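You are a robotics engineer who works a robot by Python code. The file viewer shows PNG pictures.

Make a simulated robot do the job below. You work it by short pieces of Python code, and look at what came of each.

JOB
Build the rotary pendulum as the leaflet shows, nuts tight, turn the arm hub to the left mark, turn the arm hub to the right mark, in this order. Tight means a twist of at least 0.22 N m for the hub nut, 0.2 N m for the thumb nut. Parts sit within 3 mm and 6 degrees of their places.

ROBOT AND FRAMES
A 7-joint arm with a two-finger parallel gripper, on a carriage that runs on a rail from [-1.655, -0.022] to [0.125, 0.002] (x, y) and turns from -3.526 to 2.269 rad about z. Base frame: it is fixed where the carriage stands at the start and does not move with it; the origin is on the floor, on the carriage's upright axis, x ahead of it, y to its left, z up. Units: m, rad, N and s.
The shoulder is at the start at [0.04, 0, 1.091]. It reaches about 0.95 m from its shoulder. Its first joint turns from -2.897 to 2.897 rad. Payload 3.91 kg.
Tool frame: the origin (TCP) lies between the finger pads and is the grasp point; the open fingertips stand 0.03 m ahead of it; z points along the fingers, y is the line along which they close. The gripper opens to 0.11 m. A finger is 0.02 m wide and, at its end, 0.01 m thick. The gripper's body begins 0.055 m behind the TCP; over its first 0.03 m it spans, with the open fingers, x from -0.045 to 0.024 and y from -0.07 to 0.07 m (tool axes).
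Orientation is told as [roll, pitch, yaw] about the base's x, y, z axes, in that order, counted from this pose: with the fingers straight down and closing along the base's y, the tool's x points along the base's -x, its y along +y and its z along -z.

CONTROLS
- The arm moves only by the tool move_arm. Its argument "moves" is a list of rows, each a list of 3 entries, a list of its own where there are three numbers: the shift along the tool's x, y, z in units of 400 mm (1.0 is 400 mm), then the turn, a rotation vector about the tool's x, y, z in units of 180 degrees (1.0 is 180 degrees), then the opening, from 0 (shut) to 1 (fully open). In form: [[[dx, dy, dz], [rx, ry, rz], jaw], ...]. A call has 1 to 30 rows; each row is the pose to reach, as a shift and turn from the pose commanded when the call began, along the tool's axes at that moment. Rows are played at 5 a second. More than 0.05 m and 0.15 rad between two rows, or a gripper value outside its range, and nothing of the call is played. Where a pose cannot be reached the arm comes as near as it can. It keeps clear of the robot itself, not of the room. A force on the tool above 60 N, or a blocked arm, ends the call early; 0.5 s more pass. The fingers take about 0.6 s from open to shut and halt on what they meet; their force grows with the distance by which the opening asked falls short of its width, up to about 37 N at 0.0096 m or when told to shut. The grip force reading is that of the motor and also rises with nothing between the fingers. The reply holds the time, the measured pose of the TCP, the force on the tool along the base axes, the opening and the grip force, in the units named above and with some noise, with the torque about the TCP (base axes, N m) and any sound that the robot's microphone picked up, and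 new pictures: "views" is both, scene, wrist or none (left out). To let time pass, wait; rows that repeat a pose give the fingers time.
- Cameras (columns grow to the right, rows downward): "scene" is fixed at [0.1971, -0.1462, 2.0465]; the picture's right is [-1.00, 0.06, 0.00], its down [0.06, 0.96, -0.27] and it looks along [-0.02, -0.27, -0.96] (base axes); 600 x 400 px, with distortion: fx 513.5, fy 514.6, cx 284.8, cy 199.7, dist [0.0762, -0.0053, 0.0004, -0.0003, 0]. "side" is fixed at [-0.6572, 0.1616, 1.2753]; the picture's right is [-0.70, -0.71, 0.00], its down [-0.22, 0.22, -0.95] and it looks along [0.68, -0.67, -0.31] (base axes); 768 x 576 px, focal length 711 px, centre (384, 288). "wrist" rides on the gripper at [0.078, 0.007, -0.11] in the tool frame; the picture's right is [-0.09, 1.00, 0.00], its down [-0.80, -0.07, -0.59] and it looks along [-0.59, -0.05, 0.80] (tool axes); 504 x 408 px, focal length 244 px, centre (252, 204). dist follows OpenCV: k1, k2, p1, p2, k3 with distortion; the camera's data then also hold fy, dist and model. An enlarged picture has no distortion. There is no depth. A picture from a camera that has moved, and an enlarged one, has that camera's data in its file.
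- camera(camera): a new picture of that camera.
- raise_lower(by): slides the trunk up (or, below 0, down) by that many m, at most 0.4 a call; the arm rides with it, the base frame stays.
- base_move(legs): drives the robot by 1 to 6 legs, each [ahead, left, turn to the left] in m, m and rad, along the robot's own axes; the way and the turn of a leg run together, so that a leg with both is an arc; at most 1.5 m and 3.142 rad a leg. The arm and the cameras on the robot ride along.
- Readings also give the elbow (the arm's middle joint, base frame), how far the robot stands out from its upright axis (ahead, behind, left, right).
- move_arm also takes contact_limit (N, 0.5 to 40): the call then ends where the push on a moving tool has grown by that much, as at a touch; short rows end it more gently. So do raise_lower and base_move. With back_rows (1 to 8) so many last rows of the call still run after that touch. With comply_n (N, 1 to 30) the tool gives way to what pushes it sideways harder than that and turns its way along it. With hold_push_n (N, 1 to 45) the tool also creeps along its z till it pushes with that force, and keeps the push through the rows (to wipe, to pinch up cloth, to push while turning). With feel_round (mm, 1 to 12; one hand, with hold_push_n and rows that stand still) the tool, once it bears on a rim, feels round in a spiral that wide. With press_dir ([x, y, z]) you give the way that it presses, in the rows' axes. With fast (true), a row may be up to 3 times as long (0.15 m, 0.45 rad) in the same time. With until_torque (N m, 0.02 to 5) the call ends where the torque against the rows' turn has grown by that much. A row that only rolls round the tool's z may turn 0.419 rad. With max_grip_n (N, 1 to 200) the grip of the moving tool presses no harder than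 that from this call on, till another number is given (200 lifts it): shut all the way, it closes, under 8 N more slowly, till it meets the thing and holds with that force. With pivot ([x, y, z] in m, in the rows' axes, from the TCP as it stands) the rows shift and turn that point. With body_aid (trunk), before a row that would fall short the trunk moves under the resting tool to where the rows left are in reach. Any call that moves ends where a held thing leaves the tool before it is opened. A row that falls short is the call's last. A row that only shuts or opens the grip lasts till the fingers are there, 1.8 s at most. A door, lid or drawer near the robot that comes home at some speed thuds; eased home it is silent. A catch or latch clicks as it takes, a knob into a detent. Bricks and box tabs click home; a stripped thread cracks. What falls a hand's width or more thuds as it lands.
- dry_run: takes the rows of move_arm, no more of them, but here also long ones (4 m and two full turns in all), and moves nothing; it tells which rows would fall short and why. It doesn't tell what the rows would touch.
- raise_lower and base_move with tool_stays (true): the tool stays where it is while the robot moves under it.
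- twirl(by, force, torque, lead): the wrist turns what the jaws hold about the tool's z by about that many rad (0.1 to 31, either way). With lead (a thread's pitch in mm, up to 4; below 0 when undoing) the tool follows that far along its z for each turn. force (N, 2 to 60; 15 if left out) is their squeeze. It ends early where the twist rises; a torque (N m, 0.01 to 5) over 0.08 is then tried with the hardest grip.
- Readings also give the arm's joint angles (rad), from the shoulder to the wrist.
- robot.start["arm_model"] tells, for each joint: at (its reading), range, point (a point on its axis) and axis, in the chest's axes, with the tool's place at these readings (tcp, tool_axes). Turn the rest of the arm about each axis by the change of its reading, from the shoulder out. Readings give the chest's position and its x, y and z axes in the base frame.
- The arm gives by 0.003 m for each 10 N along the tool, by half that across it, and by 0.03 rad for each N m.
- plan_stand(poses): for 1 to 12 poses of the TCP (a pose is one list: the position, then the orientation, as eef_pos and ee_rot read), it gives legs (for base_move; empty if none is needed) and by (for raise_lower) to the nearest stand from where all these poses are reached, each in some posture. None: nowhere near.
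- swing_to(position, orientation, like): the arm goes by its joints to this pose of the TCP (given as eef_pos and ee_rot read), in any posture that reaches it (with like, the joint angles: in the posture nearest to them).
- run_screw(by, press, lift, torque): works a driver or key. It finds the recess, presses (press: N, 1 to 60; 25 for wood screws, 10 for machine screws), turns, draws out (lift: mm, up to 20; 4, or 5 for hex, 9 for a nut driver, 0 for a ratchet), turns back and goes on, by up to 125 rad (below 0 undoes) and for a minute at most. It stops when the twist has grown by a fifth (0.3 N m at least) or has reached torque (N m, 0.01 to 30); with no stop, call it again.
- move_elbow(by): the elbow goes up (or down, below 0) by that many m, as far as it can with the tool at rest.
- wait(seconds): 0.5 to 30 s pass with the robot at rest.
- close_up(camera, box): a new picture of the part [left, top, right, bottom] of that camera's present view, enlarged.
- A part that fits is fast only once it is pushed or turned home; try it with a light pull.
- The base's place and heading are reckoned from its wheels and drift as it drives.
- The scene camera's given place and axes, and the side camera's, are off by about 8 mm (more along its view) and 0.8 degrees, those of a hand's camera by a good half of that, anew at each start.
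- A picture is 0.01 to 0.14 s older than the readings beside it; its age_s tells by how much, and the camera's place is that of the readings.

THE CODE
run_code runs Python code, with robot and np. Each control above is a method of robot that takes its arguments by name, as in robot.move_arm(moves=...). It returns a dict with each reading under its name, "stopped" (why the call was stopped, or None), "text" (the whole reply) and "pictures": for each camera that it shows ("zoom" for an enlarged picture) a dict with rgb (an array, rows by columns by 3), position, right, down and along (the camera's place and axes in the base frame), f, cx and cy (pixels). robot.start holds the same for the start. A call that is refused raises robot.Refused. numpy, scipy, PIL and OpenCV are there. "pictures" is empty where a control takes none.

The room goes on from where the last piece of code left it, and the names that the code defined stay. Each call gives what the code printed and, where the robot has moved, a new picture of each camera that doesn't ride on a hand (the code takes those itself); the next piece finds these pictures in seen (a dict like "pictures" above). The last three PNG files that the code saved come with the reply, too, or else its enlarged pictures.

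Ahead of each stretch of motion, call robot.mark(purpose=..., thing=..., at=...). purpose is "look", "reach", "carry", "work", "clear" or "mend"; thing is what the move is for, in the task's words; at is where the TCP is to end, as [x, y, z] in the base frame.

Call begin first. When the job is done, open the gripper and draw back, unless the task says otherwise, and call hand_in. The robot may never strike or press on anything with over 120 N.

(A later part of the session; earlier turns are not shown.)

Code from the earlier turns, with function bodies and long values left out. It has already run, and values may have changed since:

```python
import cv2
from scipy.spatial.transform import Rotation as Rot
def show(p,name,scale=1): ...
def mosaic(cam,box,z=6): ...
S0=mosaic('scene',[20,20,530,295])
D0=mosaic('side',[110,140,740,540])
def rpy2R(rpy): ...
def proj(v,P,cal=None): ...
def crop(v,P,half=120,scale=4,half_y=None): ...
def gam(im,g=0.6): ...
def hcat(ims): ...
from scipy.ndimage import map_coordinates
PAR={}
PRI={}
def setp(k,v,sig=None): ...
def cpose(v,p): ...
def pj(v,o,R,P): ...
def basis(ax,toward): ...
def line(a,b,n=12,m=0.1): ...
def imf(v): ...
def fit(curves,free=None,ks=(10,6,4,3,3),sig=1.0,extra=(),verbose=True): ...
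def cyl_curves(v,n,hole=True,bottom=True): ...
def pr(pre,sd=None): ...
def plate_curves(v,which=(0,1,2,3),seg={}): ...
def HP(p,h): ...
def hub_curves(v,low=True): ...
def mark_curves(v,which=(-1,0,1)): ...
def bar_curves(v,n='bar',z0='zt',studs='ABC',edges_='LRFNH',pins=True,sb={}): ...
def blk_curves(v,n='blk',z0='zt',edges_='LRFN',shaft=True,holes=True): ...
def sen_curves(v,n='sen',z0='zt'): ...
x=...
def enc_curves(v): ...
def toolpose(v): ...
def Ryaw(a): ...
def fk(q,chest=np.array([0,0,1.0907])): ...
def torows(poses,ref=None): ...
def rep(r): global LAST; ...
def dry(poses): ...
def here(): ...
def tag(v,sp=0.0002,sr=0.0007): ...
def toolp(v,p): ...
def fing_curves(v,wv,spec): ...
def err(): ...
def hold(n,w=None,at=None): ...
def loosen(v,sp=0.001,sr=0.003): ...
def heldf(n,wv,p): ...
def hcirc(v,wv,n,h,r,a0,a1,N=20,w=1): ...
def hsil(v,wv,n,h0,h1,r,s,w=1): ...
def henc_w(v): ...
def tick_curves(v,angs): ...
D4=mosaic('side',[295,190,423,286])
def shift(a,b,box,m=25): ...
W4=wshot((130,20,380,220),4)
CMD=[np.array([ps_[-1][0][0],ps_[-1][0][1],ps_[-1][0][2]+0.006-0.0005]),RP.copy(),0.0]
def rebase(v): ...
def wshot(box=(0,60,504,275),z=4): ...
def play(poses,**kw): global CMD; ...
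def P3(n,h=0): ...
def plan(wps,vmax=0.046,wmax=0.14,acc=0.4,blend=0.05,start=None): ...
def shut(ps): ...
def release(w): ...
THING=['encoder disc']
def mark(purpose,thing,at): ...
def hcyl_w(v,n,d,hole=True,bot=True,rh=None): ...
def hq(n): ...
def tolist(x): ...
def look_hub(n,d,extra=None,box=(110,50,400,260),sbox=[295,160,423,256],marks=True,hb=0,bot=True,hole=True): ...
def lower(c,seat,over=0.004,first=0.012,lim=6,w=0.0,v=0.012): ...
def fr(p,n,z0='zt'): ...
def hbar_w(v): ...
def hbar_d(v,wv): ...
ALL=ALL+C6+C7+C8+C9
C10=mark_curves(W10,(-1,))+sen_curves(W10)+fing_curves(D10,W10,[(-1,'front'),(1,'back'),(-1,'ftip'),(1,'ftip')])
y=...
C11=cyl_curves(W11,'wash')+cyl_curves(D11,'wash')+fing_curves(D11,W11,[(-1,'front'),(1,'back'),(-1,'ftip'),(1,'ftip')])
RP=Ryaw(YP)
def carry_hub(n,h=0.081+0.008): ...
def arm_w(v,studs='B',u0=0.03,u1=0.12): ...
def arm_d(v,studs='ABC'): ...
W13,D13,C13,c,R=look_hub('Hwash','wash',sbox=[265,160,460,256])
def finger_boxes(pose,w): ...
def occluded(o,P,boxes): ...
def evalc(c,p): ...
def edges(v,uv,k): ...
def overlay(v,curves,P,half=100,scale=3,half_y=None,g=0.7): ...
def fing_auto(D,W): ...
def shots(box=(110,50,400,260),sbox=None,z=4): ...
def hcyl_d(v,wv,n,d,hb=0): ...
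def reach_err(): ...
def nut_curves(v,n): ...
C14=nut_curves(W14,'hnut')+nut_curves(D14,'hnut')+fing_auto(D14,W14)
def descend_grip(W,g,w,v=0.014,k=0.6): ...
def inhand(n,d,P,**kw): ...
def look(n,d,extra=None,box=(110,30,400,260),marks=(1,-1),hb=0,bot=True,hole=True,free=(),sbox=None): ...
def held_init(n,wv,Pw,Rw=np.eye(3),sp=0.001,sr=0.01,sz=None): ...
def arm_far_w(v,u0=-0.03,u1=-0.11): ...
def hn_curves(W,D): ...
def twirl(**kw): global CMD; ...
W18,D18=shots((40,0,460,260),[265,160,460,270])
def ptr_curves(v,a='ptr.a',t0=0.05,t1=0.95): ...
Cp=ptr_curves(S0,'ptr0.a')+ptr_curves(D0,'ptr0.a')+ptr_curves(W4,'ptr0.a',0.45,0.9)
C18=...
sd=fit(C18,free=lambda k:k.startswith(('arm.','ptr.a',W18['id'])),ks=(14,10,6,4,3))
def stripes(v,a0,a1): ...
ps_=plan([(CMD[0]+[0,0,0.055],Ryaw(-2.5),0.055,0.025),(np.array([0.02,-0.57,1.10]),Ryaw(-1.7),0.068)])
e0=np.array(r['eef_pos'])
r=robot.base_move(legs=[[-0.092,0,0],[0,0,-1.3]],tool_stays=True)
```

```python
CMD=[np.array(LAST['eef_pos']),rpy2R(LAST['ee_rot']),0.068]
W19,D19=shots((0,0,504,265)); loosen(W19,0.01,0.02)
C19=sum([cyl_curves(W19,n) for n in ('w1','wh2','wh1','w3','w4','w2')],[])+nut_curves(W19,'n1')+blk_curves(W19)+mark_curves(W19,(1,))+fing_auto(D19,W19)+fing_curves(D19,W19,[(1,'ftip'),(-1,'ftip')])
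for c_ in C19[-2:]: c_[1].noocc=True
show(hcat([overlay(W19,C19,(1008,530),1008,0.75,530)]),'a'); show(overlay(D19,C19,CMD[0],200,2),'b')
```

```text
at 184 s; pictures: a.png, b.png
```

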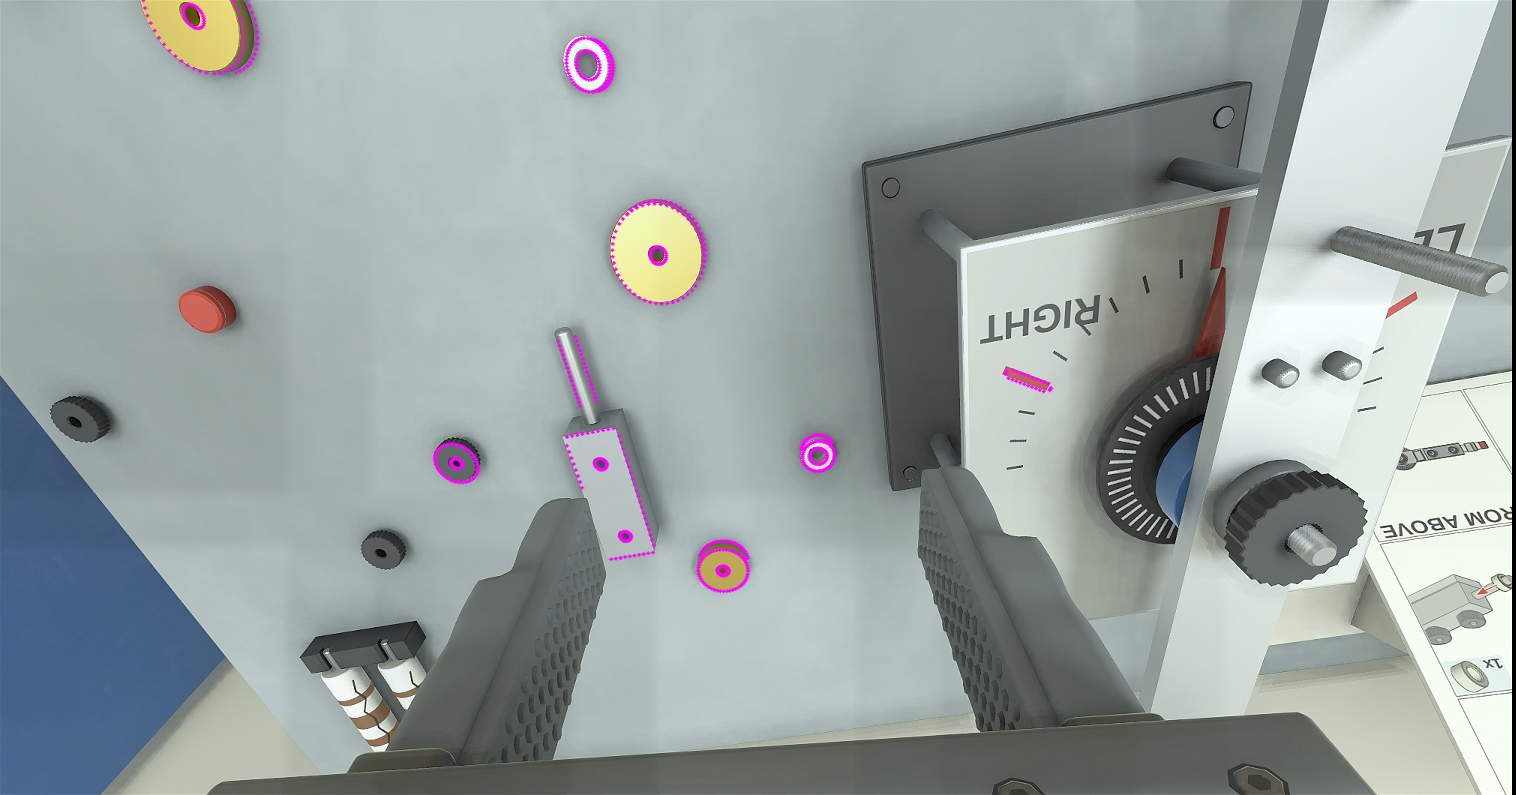

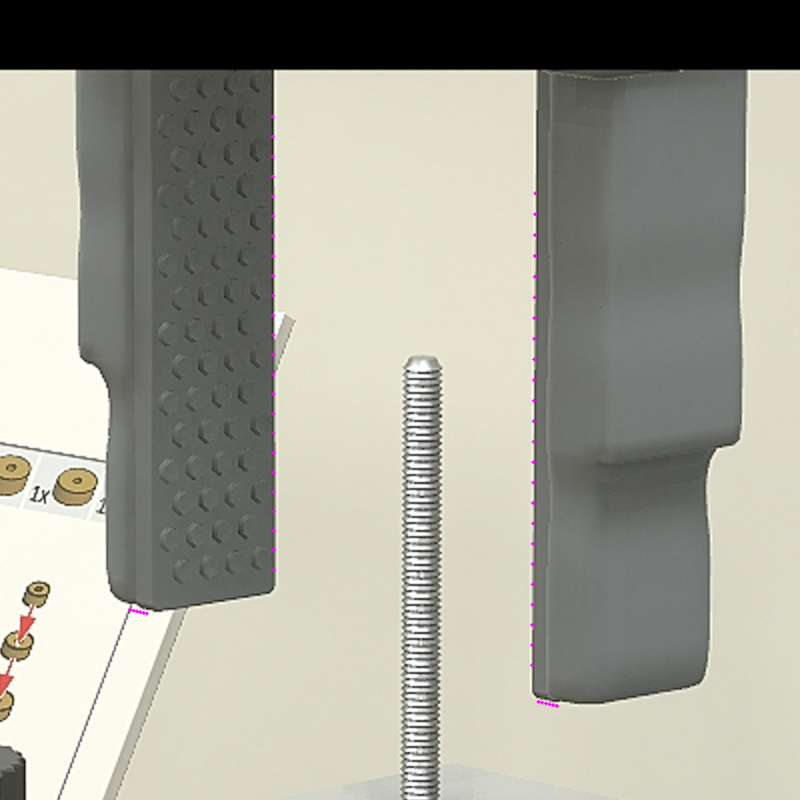

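```python
C19+=nut_curves(W19,'n2')+nut_curves(W19,'n3')+arm_w(W19,studs='')
sd=fit(C19,free=lambda k:k.startswith(W19['id']),ks=(8,6,4,3))
ALL=ALL+C10+C11+C14+C19+[c_ for c_ in C18 if c_[0] is D18][:-2]
sd=fit(ALL,ks=(4,3,3))
for k in ('G.','st.','arm.','zt','wrist','side',W19['id'],'w1.','w2.','w3.','w4.','n.'): pr(k,sd)
pt,Rt=toolp(W19,PAR); print((pt-CMD[0])*1e3,Rot.from_matrix(Rt@CMD[1].T).as_rotvec()*1e3)
def AF(u,w,h): return fr(PAR,'arm','arm.z')(u,w,h)
def dr(p,R): return robot.dry_run(moves=torows([(p,R,0.05)]))['text']
sC=AF(PAR['B.uC'],0,PAR['B.hC']); print(sC)
print('C hover',dr(sC+[0,0,0.042],RP)); print('C high',dr(sC+[0,0,0.06],RP))
for n in ('w3','w4','n1','n2','n3','cap'): print(n,P3(n),dr(P3(n,0.032),RP))
print('pitch check',)
o,R=cpose(D19,PAR); hs=np.arange(0.02,0.07,0.00005); uv=pj(D19,o,R,np.array([AF(PAR['B.uC'],0,h) for h in hs])); g_=map_coordinates(D19['rgb'].mean(2),[uv[:,1],uv[:,0]],order=1); g_-=g_.mean()
pp=np.arange(0.7,1.6,0.005); print(pp[np.argmax([abs((g_*np.exp(2j*np.pi*hs*1e3/p_)).sum()) for p_ in pp])])
```

```text
n 985 median |r| 0.3
n 8797 median |r| 0.27
G. {'fx': (9.73, 0.05), 'fz': (29.91, 0.1), 'dy': (0.79, 0.06), 'cx': (0.06, 0.28), 'cy': (0.15, 0.28), 'th': 10.0}
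st. {'x': (193.49, 0.33), 'y': (-627.5, 0.35), 'a': (1585.59, 1.07), 'z': (956.69, 0.28), 'hp': 79.5}
arm. {'x': (193.68, 0.34), 'y': (-627.52, 0.34), 'a': (1535.96, 1.66), 'z': (996.05, 0.27)}
zt {'': (780.87, 0.38)}
wrist {'0': (3.28, 1.38), '1': (2.59, 1.2), '2': (2.25, 0.56), '3': (-0.19, 0.32), '4': (-0.59, 0.31), '5': (2.74, 0.24)}
side {'0': (-6.86, 0.4), '1': (3.02, 0.98), '2': (2.27, 0.46), '3': (2.7, 1.19), '4': (-0.52, 0.52), '5': (-3.1, 1.29)}
V20_ {'e0': (0.1, 1.53), 'e1': (-0.53, 1.13), 'e2': (-0.26, 1.09), 'e3': (0.6, 0.47), 'e4': (-0.97, 0.47), 'e5': (0.19, 0.28)}
w1. {'x': (-7.29, 0.43), 'y': (-560.58, 0.46), 'r': (23.75, 0.08), 'rh': (4.18, 0.26), 'h': (11.55, 0.21)}
w2. {'x': (-186.01, 0.56), 'y': (-431.38, 0.59), 'r': (20.32, 0.07), 'rh': (4.15, 0.25), 'h': (11.44, 0.21)}
w3. {'x': (-12.39, 0.51), 'y': (-758.62, 0.56), 'r': (16.88, 0.13), 'rh': (3.91, 0.35), 'h': (11.52, 0.26)}
w4. {'x': (-132.98, 0.59), 'y': (-767.45, 0.66), 'r': (13.4, 0.08), 'rh': (3.54, 0.44), 'h': (11.42, 0.24)}
n. {'r': (12.7, 0.09), 'rh': (3.23, 0.17), 'h': (13.43, 0.19)}
[ 0.6366 -0.9532  0.1717] [ 0.1028 -0.5343 -0.2597]
[ 0.1902 -0.7273  1.0714]
C hover every row is in reach
C high every row is in reach
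w3 [-0.0124 -0.7586  0.7809] every row is in reach
w4 [-0.133  -0.7674  0.7809] would fall short: row 1 (row 1: the arm is stretched; short by 0.017 m and 0.0 rad; no clear posture reaches the last pose from here; it does with the tool turned by [-0.524, 0.0, 0.0] rad about the base axes; with body_aid the robot looks for a place from which the rows are in reach)
n1 [-0.1578 -0.6527  0.7809] every row is in reach
n2 [-0.2329 -0.7058  0.7809] every row is in reach
n3 [-0.3685 -0.5899  0.7809] every row is in reach
cap [-0.2572 -0.5463  0.7809] every row is in reach
pitch check
1.0000000000000002
at 184 s; pictures: scene, side
```

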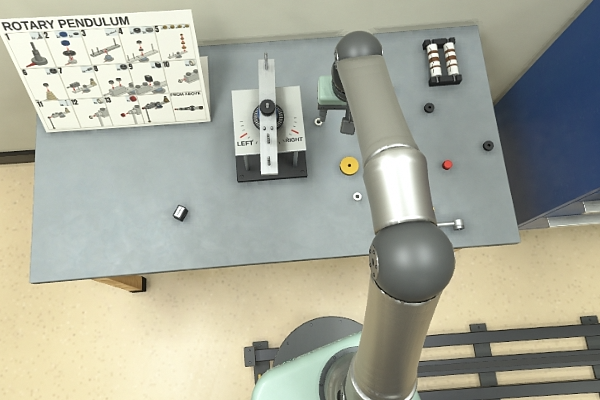

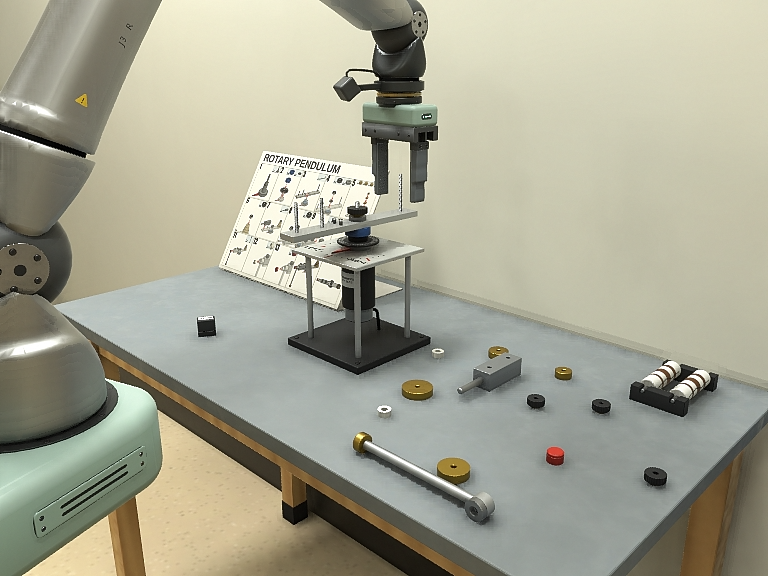

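```python
CMD[0]=CMD[0]+0.7*(pt-CMD[0])
def pick(n,Rg,w,tip=0.002,via=(),thing=None,above=0.045,off=np.zeros(3)):
    g=P3(n,0.03+tip)+off
    ps=plan(list(via)+[(g+[0,0,above],Rg,w,0.025),(g,Rg,w,0,0.016)])
    mark('reach',thing or n,g); return play(shut(ps))
r=pick('w1',RP,0.066,thing='largest weight',tip=0.0022,above=0.06)
W20,C20=inhand('Hw1','w1',P3('w1'))
```

```text
t=187.1 stop=None pos=[-0.0072 -0.5583  0.8126] rpy=[-0.001, -0.001, -1.558] F=[-0.4, -0.4, 0.1] T=[0.02, -0.04, 0.02] w=0.0472 g=36.9 q=[0.457, 0.859, 0.065, 1.765, -0.098, 0.518, -0.033] chest=1.0912
   off cmd mm [ 0.1  2.3 -0.5] mrad [-1.   1.  -1.7]
   >> mean force: [0.03, -0.02, -0.1]
   >> joints allow a turn about the tool's z of: [4.014, -3.665]
n 108 median |r| 0.6
Hw1 {'.t0': (-1.47, 0.2), '.r0': (-0.42, 4.76), '.t1': (0.21, 0.04), '.r1': (0.07, 4.96), '.t2': (32.54, 0.37), '.r2': (0.0, 5.75)}
at 187 s; pictures: scene, side, b.png
```

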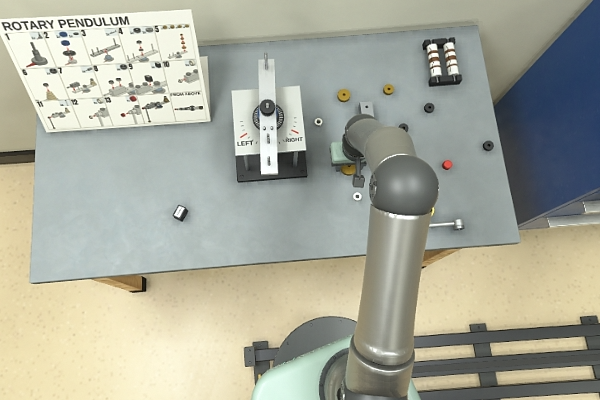

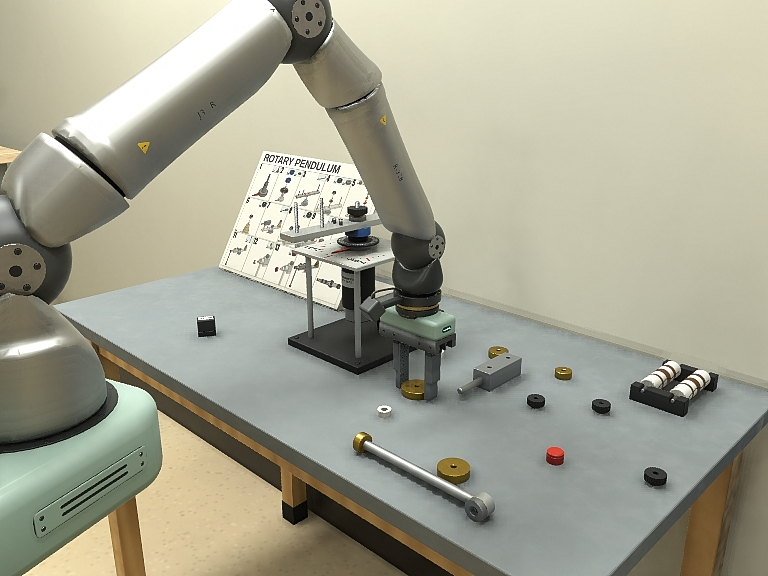

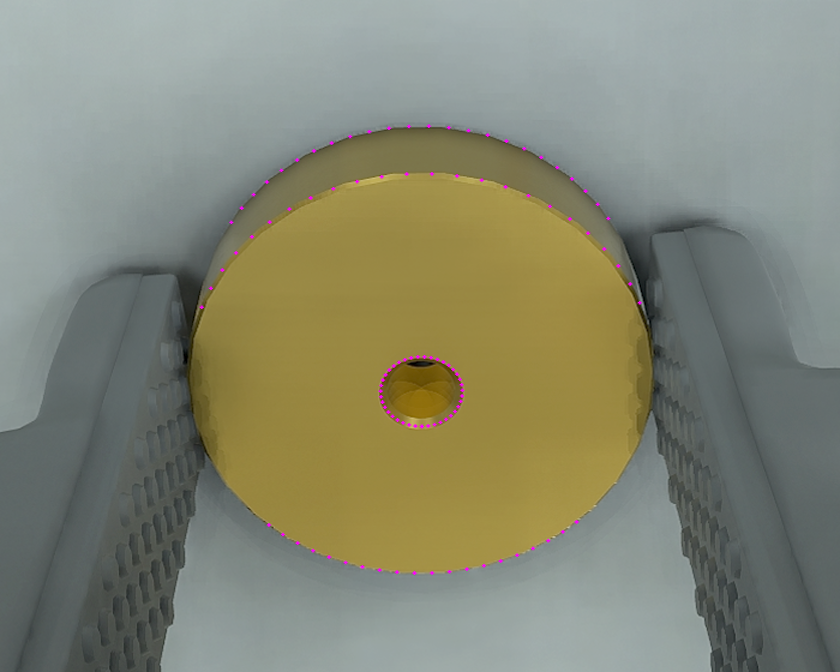

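```python
def SC(h): return AF(PAR['B.uC'],0,h)
mark('carry','largest weight',SC(0.01)-RP@hq('Hw1'))
r=robot.raise_lower(by=0.05); CMD[0]=CMD[0]+[0,0,0.05]; rep(r)
def carryC(n,R,via_xy=(0.03,-0.64),clear=0.008):
    tgt=SC(PAR['B.hC']+clear)-R@hq(n)
    ps=plan([(np.array([CMD[0][0],CMD[0][1]+0.01,CMD[0][2]+0.06]),CMD[1],0,0.04),(np.array([via_xy[0],via_xy[1],tgt[2]+0.015]),R,0,0.09),(tgt+[-0.004,0.002,0.02],R,0,0.018),(tgt,R,0,0,0.01)])
    t=robot.dry_run(moves=torows(ps))['text']; print(len(ps),t); assert t=='every row is in reach'
    return play(ps)
r=carryC('Hw1',RP)
def armrefs(W,D):
    cs=arm_d(D)+bar_curves(W,'arm','arm.z',studs='',edges_='')
    for s in (1,-1):
        cs.append((W,lambda p,o,s=s:line(fr(p,'arm','arm.z')(-.025,s*p['B.hw'],p['B.t']),fr(p,'arm','arm.z')(-.085,s*p['B.hw'],p['B.t']),20,0)))
    return cs
W21,D21,C21,c,R=look('Hw1','w1',extra=armrefs,box=(90,0,420,260),sbox=[330,130,460,250],free=('arm.a',)); pr('arm.'); print((c-SC(PAR['B.hC']))*1e3)
```

```text
t=188.3 stop=None pos=[-0.0069 -0.5584  0.8628] rpy=[-0.003, -0.001, -1.558] F=[-0.2, -0.3, -1.4] T=[-0.02, 0.01, 0.04] w=0.0472 g=37.5 q=[0.468, 0.86, 0.077, 1.765, -0.12, 0.52, -0.014] chest=1.1434
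   off cmd mm [ 0.4  2.2 -0.3] mrad [-1.   3.  -1.7]
15 every row is in reach
t=191.7 stop=None pos=[ 0.1899 -0.7247  1.1116] rpy=[-0.003, -0.001, -1.558] F=[0.3, -0.2, -2.3] T=[0.02, 0.0, 0.01] w=0.0472 g=36.6 q=[0.138, 0.997, 0.108, 0.679, -0.093, 1.468, 0.229] chest=1.1434
   off cmd mm [-0.1  1.1 -0.4] mrad [-1.   3.  -1.7]
   >> joints allow a turn about the tool's z of: [2.967, -3.316]
n 362 median |r| 0.29
Hw1 {'.t0': (-1.44, 0.17), '.r0': (-1.89, 4.43), '.t1': (0.21, 0.05), '.r1': (-0.48, 4.54), '.t2': (33.01, 0.32), '.r2': (-0.0, 5.75)}
V22_ {'e0': 0.44, 'e1': 1.5, 'e2': 0.39, 'e3': 0.39, 'e4': 1.69, 'e5': 0.98}
part at [ 0.1904 -0.7255  1.0799] axis [-0.0004  0.      1.    ] tool-cmd [0.2604 1.7405 0.9528]
arm. {'x': 193.68, 'y': -627.52, 'a': 1537.13, 'z': 996.05}
[0.0932 1.783  8.4843]
at 192 s; pictures: scene, side, a.png
```

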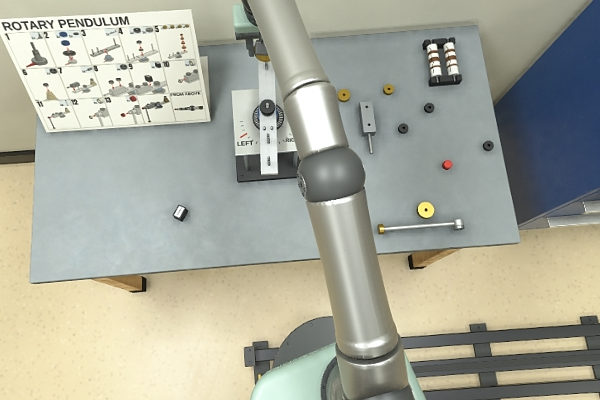

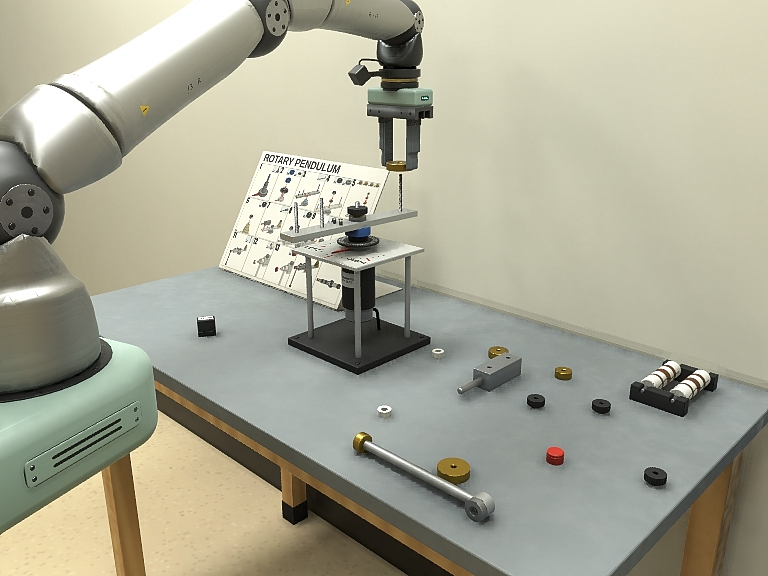

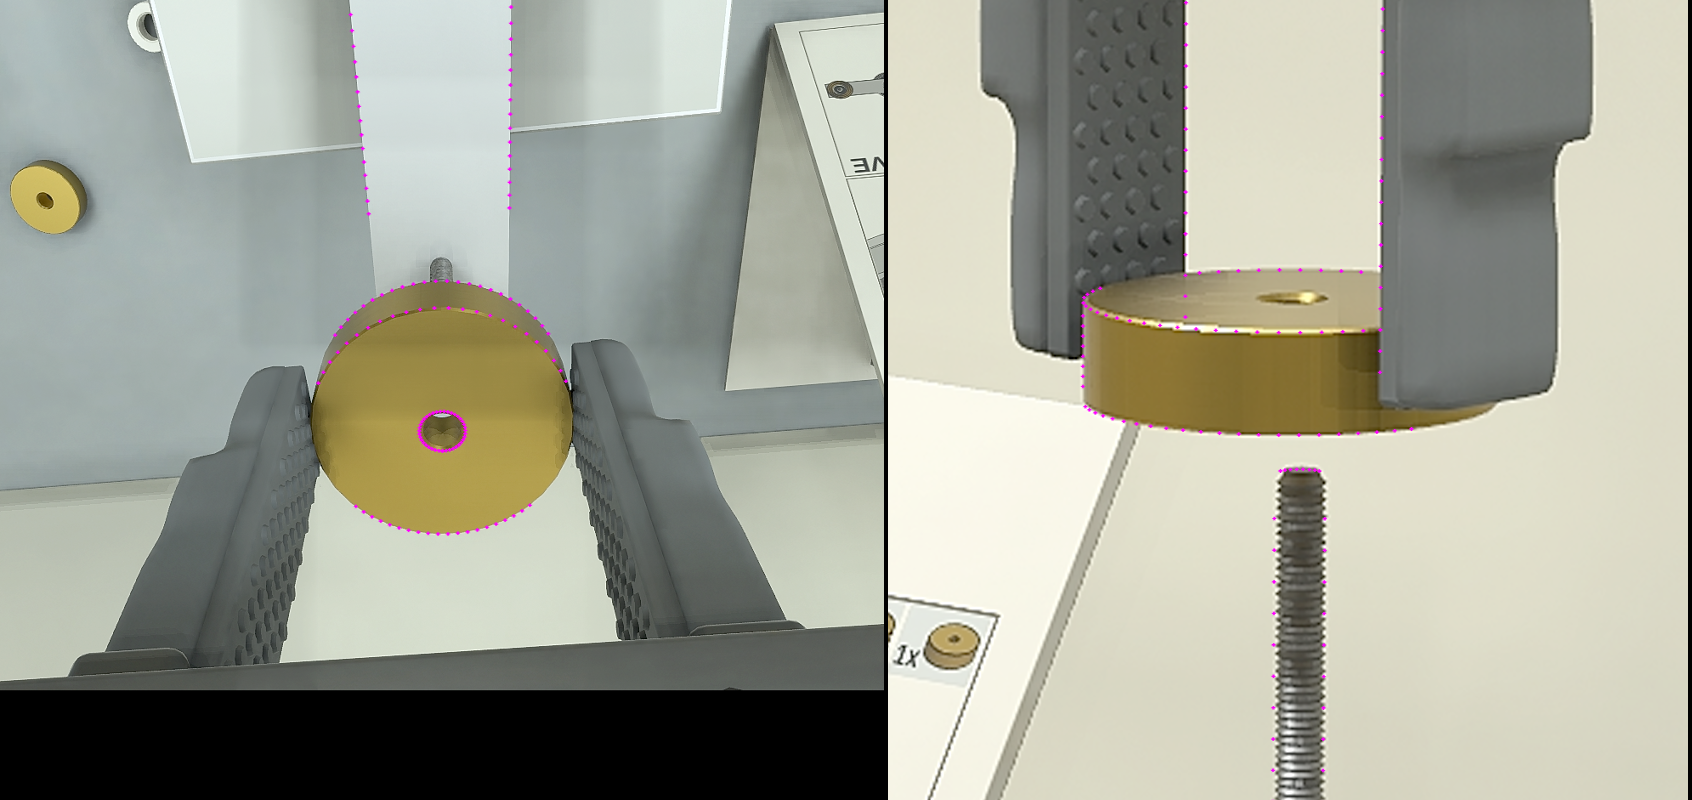

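```python
def lowerk(c,seat,k=0.9,**kw):
    c2=c.copy(); c2[:2]=seat[:2]+k*(c[:2]-seat[:2]); return lower(c2,seat,**kw)
def sideC(): show(gam(mosaic('side',[295,160,460,256])['rgb']),'b',1.4)
r=lowerk(c,SC(0.010),first=0.005,lim=7,v=0.008); sideC()
```

```text
t=195.5 stop=stopped in row 11: the force on the tool changed by as much as was asked; the commanded pose now lies on the row's line, as far along as the tool got pos=[ 0.1898 -0.726   1.0391] rpy=[-0.001, -0.003, -1.558] F=[-0.5, 0.4, -0.2] T=[-0.02, -0.01, 0.01] w=0.0472 g=36.8 q=[0.141, 1.038, 0.101, 0.801, -0.091, 1.302, 0.232] chest=1.1433
   off cmd mm [-0.1  1.5 -0.4] mrad [-3.   1.  -1.7]
   >> joints allow a turn about the tool's z of: [2.967, -3.491]
   >> stopped in row 11: the force on the tool changed by as much as was asked; the commanded pose now lies on the row's line, as far along as the tool got
short of seat by mm 1.39
at 196 s; pictures: scene, side, b.png
```

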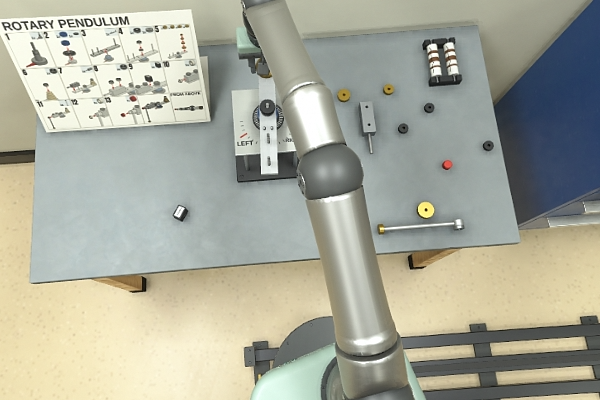

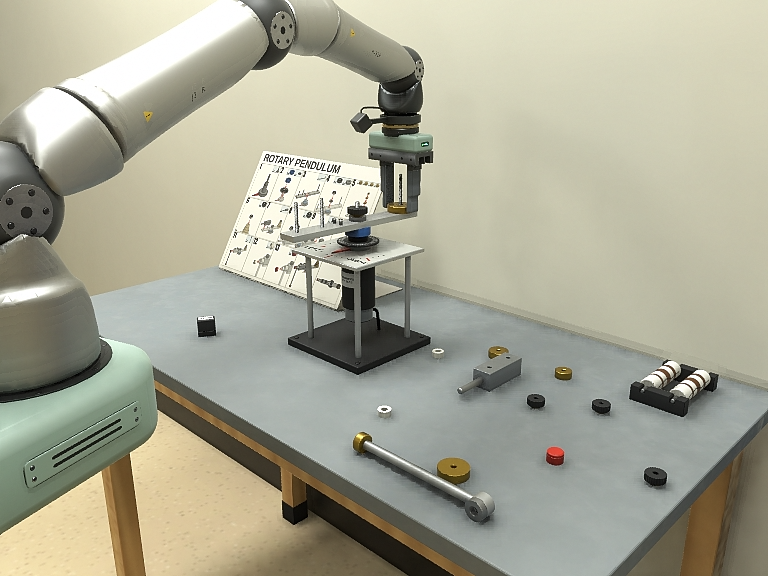

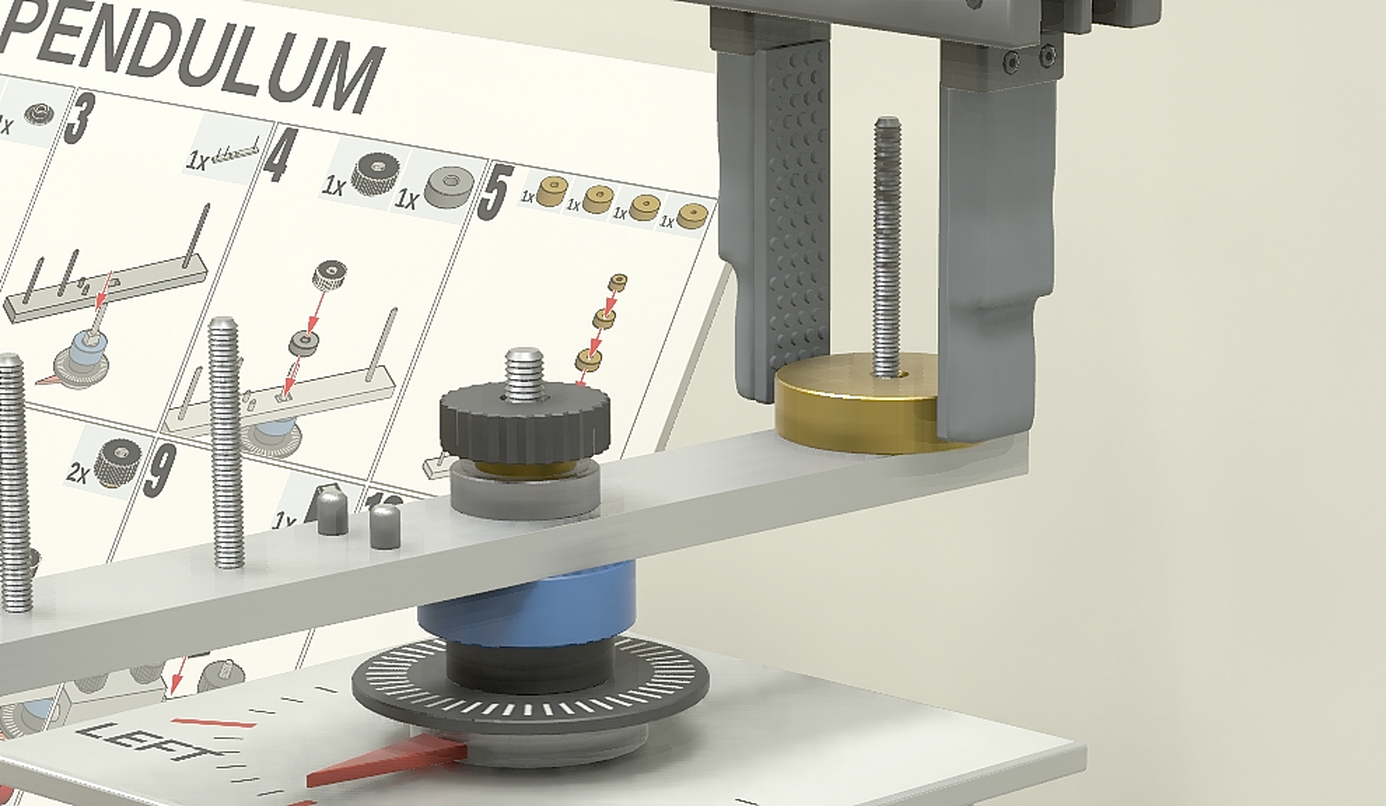

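```python
mark('mend','arm, square with the pointer',CMD[0]+[0.0052,0,0])
p0=CMD[0].copy()
r=play([(p0+[x,0,0],CMD[1],0) for x in (.0013,.0026,.0039,.0052,.0052,.0052)],contact_limit=14)
def arm_state(D=None,studs='ABC',ks=(14,10,6,4,3)):
    D=D or mosaic('side',[265,160,460,270]); D['occ']=finger_boxes(CMD,LAST['width'])
    C=arm_d(D,studs)+ptr_curves(D,t0=0.1); sd=fit(C,free=['arm.a','ptr.a'],ks=ks)
    print('arm-mark',PAR['arm.a']-PAR['st.a'],'ptr-mark',PAR['ptr.a']-PAR['st.a'],'arm-ptr',PAR['arm.a']-PAR['ptr.a'],sd); show(overlay(D,C,HP(PAR,.05),560,1.4,300),'b'); return D
PRI.pop('arm.a',None); PAR['arm.a']+=0.03
D22=arm_state(ks=(20,14,8,5,3)); print(stripes(D22,100,180))
```

```text
t=196.9 stop=None pos=[ 0.1936 -0.7255  1.0385] rpy=[-0.002, -0.003, -1.559] F=[-3.8, 2.2, 0.8] T=[-0.05, 0.03, 0.06] w=0.0472 g=35.9 q=[0.134, 1.044, 0.099, 0.792, -0.093, 1.307, 0.239] chest=1.1434
   off cmd mm [-1.5  2.  -1. ] mrad [-3.   2.  -2.7]
   >> mean force: [-4.93, 2.35, 1.29]
   >> joints allow a turn about the tool's z of: [2.967, -3.491]
n 252 median |r| 0.48
arm-mark -0.022035308872510262 ptr-mark 0.16860468542251317 arm-ptr -0.19063999429502343 {'arm.a': np.float64(0.001438249371074166), 'ptr.a': np.float64(0.00734651934077874)}
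(48, [0.9])
at 197 s; pictures: scene, side, b.png
```

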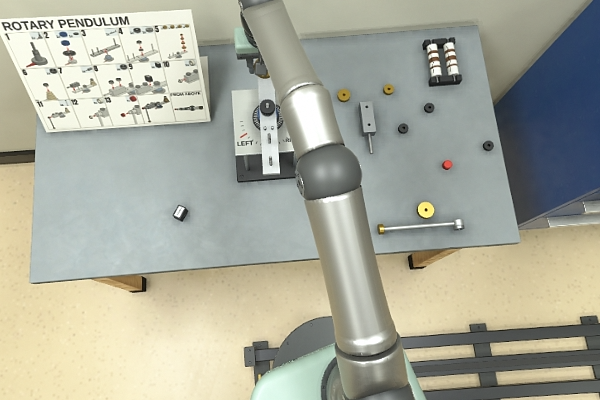

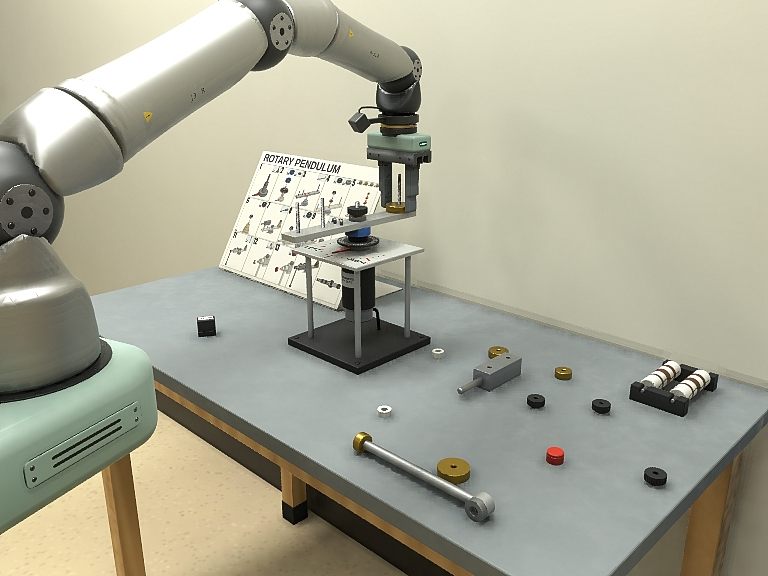

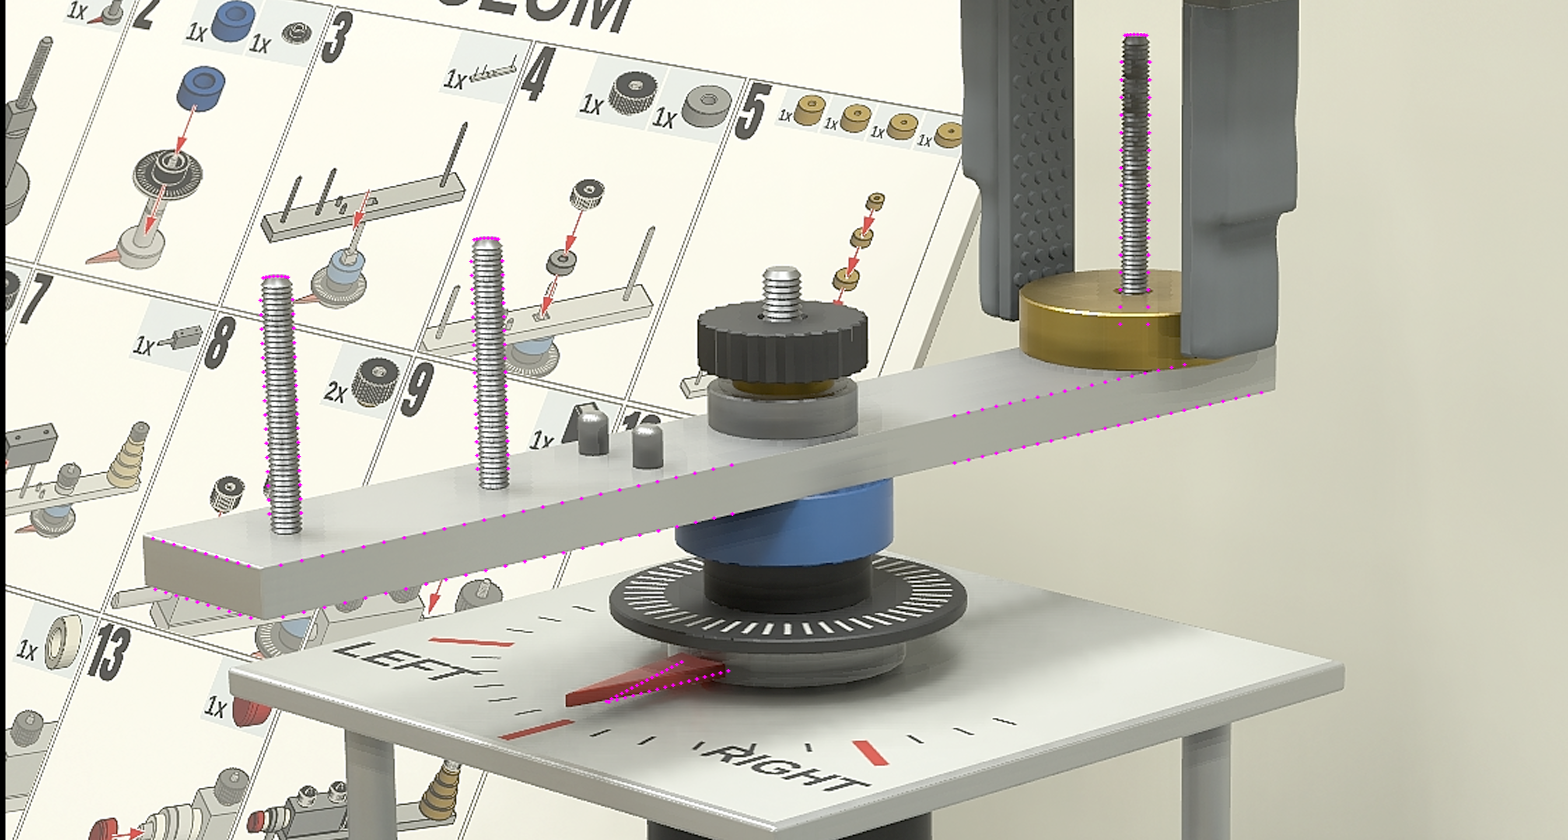

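```python
def ptr_angle(D,guess):
    """fit the red outline of the pointer's outer part, in any view"""
    im=D['rgb'].astype(np.float32); red=(im[...,0]-np.maximum(im[...,1],im[...,2]))/(im.sum(2)/3+20); red=np.clip((red-0.15)/0.25,0,1)
    best=[]
    As=guess+np.arange(-0.12,0.12,0.002)
    for a in As:
        c,s=np.cos(a),np.sin(a); G=lambda r,w,h:[PAR['st.x']+r*c-w*s,PAR['st.y']+r*s+w*c,PAR['st.z']+h]
        P=np.array([G(r,w,h) for h in (PTR['h0'],PTR['h1']) for r,w in ((.04,PTR['w']),(.04,-PTR['w']),(PTR['L'],.0004),(PTR['L'],-.0004))])
        uv=proj(D,P)-0.5; x0,y0=np.floor(uv.min(0)-12).astype(int); x1,y1=np.ceil(uv.max(0)+12).astype(int)
        m=np.zeros(((y1-y0)*4,(x1-x0)*4),np.uint8); cv2.fillConvexPoly(m,cv2.convexHull((((uv-[x0,y0])+.5)*4*16-8).astype(np.int32)),255,cv2.LINE_8,4)
        m=cv2.resize(m,(x1-x0,y1-y0),interpolation=cv2.INTER_AREA)/255.
        best.append((m*(2*red[y0:y1,x0:x1]-1)).sum())
    best=np.array(best); i=int(np.clip(best.argmax(),6,len(As)-7)); k=np.polyfit(As[i-6:i+7]-As[i],best[i-6:i+7],2)
    return As[i]-k[1]/2/k[0]
PTR=dict(h0=.002,h1=.0058,w=.0036,L=.0575)
for nme,D in (('start',D0),('washer',D13),('tight',D18),('now',D22)): print(nme,ptr_angle(D,PAR['st.a'])-PAR['st.a'])
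x,y=proj(D18,HP(PAR,.004)+[0,.056,0]).astype(int); print(shift(D18['rgb'],D22['rgb'],(x-12,y-12,x+25,y+12),8)); 
x,y=proj(D13,HP(PAR,.004)+[0,.056,0]).astype(int); print(shift(D13['rgb'],D18['rgb'],(x-12,y-12,x+25,y+12),8),D13['cx'],D18['cx'],D13['cy'],D18['cy'])
print(proj(D18,HP(PAR,.004)+[-0.00056,.056,0])-proj(D18,HP(PAR,.004)+[0,.056,0]),'px per 0.01 rad')
```

```text
start -0.01046708362617843
Traceback (most recent call last):
  File "code58", line 17, in <module>
    for nme,D in (('start',D0),('washer',D13),('tight',D18),('now',D22)): print(nme,ptr_angle(D,PAR['st.a'])-PAR['st.a'])
                                                                                    ~~~~~~~~~^^^^^^^^^^^^^^^
  File "code58", line 13, in ptr_angle
    best.append((m*(2*red[y0:y1,x0:x1]-1)).sum())
                 ~^^~~~~~~~~~~~~~~~~~~~~~
ValueError: operands could not be broadcast together with shapes (54,83) (53,83)
at 197 s; pictures: none, as the robot has not moved
```

```python
for nme,D in (('start',D0),('seated',D4),('tight',D18),('now',D22)): print(nme,ptr_angle(D,PAR['st.a'])-PAR['st.a'])
x,y=proj(D18,HP(PAR,.004)+[0,.056,0]).astype(int); print(shift(D18['rgb'],D22['rgb'],(x-12,y-12,x+25,y+12),8))
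print(proj(D18,HP(PAR,.004)+[-0.00056,.056,0])-proj(D18,HP(PAR,.004)+[0,.056,0]),'px per 0.01 rad')
x,y=proj(D18,HP(PAR,.067)).astype(int)
show(hcat([gam(crop(D_,HP(PAR,.06),80,5)['rgb']) for D_ in (D18,D22)]),'a')
```

```text
start -0.01046708362617843
seated -0.010441266990776077
tight -0.030371421941809862
now -0.009624686915955749
(array([1.0772, 0.0796], dtype=float32), 0.9871834516525269)
[1.3484 0.3924] px per 0.01 rad
at 197 s; pictures: a.png
```

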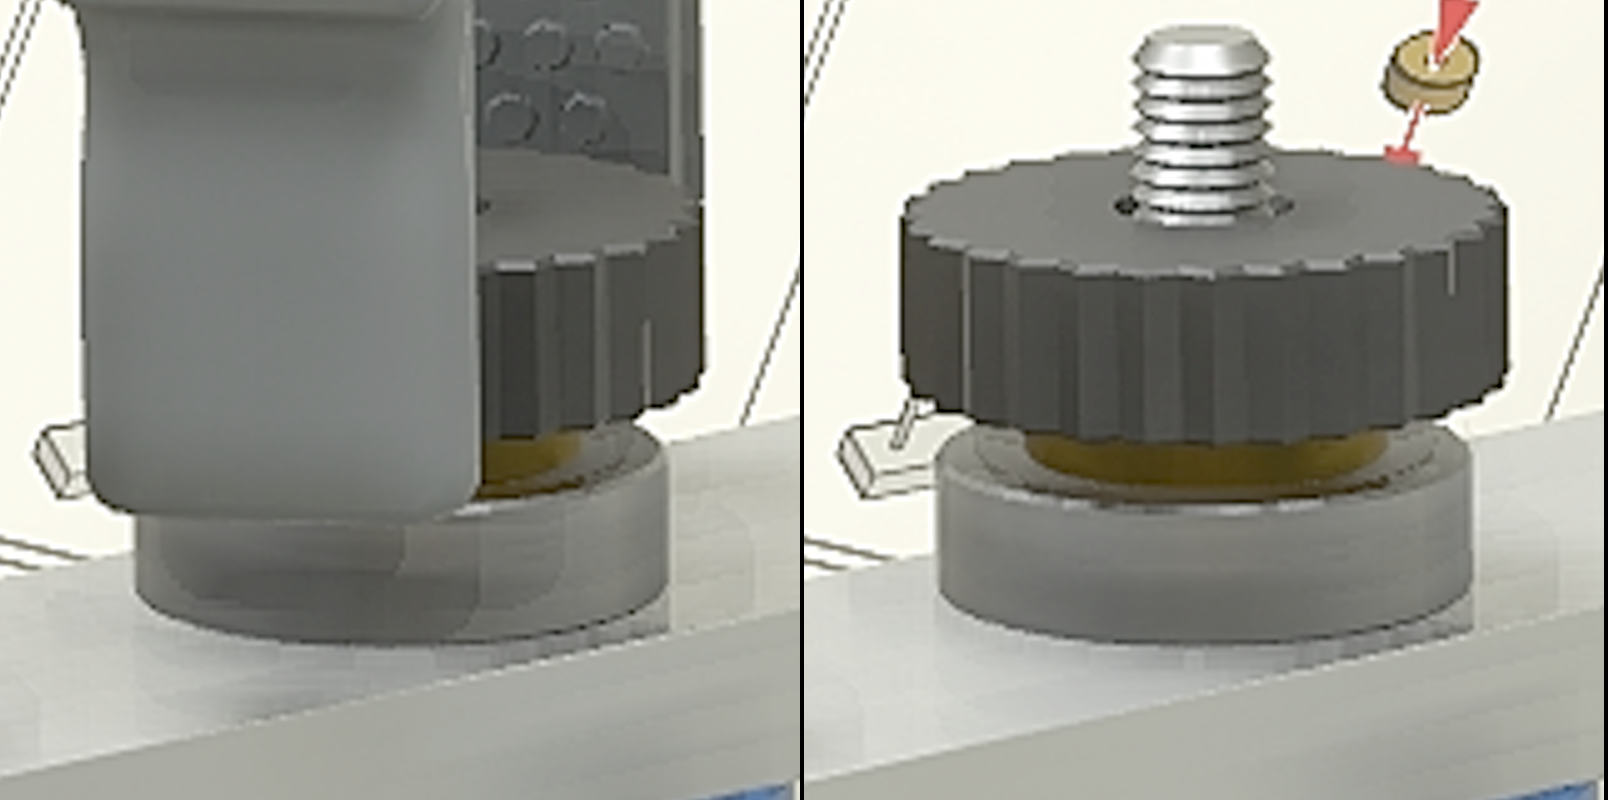

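```python
p0=CMD[0].copy()
r=play([(p0+[x,0,0],CMD[1],0) for x in (.0012,.0024,.0024)],contact_limit=10)
THING[0]='largest weight'; release(0.062)
def arm_state(D=None,studs='ABC',ks=(14,10,6,4,3),pg=None):
    D=D or mosaic('side',[265,160,460,270]); D['occ']=finger_boxes(CMD,LAST['width'])
    C=arm_d(D,studs); sd=fit(C,free=['arm.a'],ks=ks); pa=ptr_angle(D,pg or PAR['arm.a'])+0.0104
    print('arm-mark',PAR['arm.a']-PAR['st.a'],'ptr-mark',pa-PAR['st.a'],'arm-ptr',PAR['arm.a']-pa); show(overlay(D,C,HP(PAR,.05),560,1.4,300),'b'); return D
D23=arm_state(); print(stripes(D23,100,180)); x,y=proj(D18,HP(PAR,.004)+[0,.056,0]).astype(int); print(shift(D18['rgb'],D23['rgb'],(x-12,y-12,x+25,y+12),8))
```

```text
t=197.7 stop=None pos=[ 0.1953 -0.7245  1.0387] rpy=[-0.002, -0.003, -1.559] F=[-4.6, 0.2, 1.5] T=[-0.04, 0.02, 0.02] w=0.0472 g=37.2 q=[0.131, 1.042, 0.099, 0.796, -0.094, 1.304, 0.243] chest=1.1434
   off cmd mm [-2.2  3.  -0.8] mrad [-3.   2.  -2.7]
   >> joints allow a turn about the tool's z of: [2.967, -3.491]
t=198.8 stop=None pos=[ 0.1954 -0.7244  1.0388] rpy=[-0.001, -0.005, -1.559] F=[-0.7, 0.2, -0.1] T=[-0.01, -0.01, -0.01] w=0.0625 g=0.0 q=[0.133, 1.04, 0.099, 0.799, -0.093, 1.302, 0.241] chest=1.1434
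   off cmd mm [-2.1  3.1 -0.7] mrad [-5.   0.9 -2.7]
   >> mean force: [-0.07, -0.07, -0.06]
   >> joints allow a turn about the tool's z of: [2.967, -3.491]
n 227 median |r| 0.38
arm-mark 0.003820384296040036 ptr-mark 0.00448221391335446 arm-ptr -0.0006618296173144245
(48, [1.44])
(array([1.4851, 0.2167], dtype=float32), 0.9585651755332947)
at 199 s; pictures: scene, side, b.png
```

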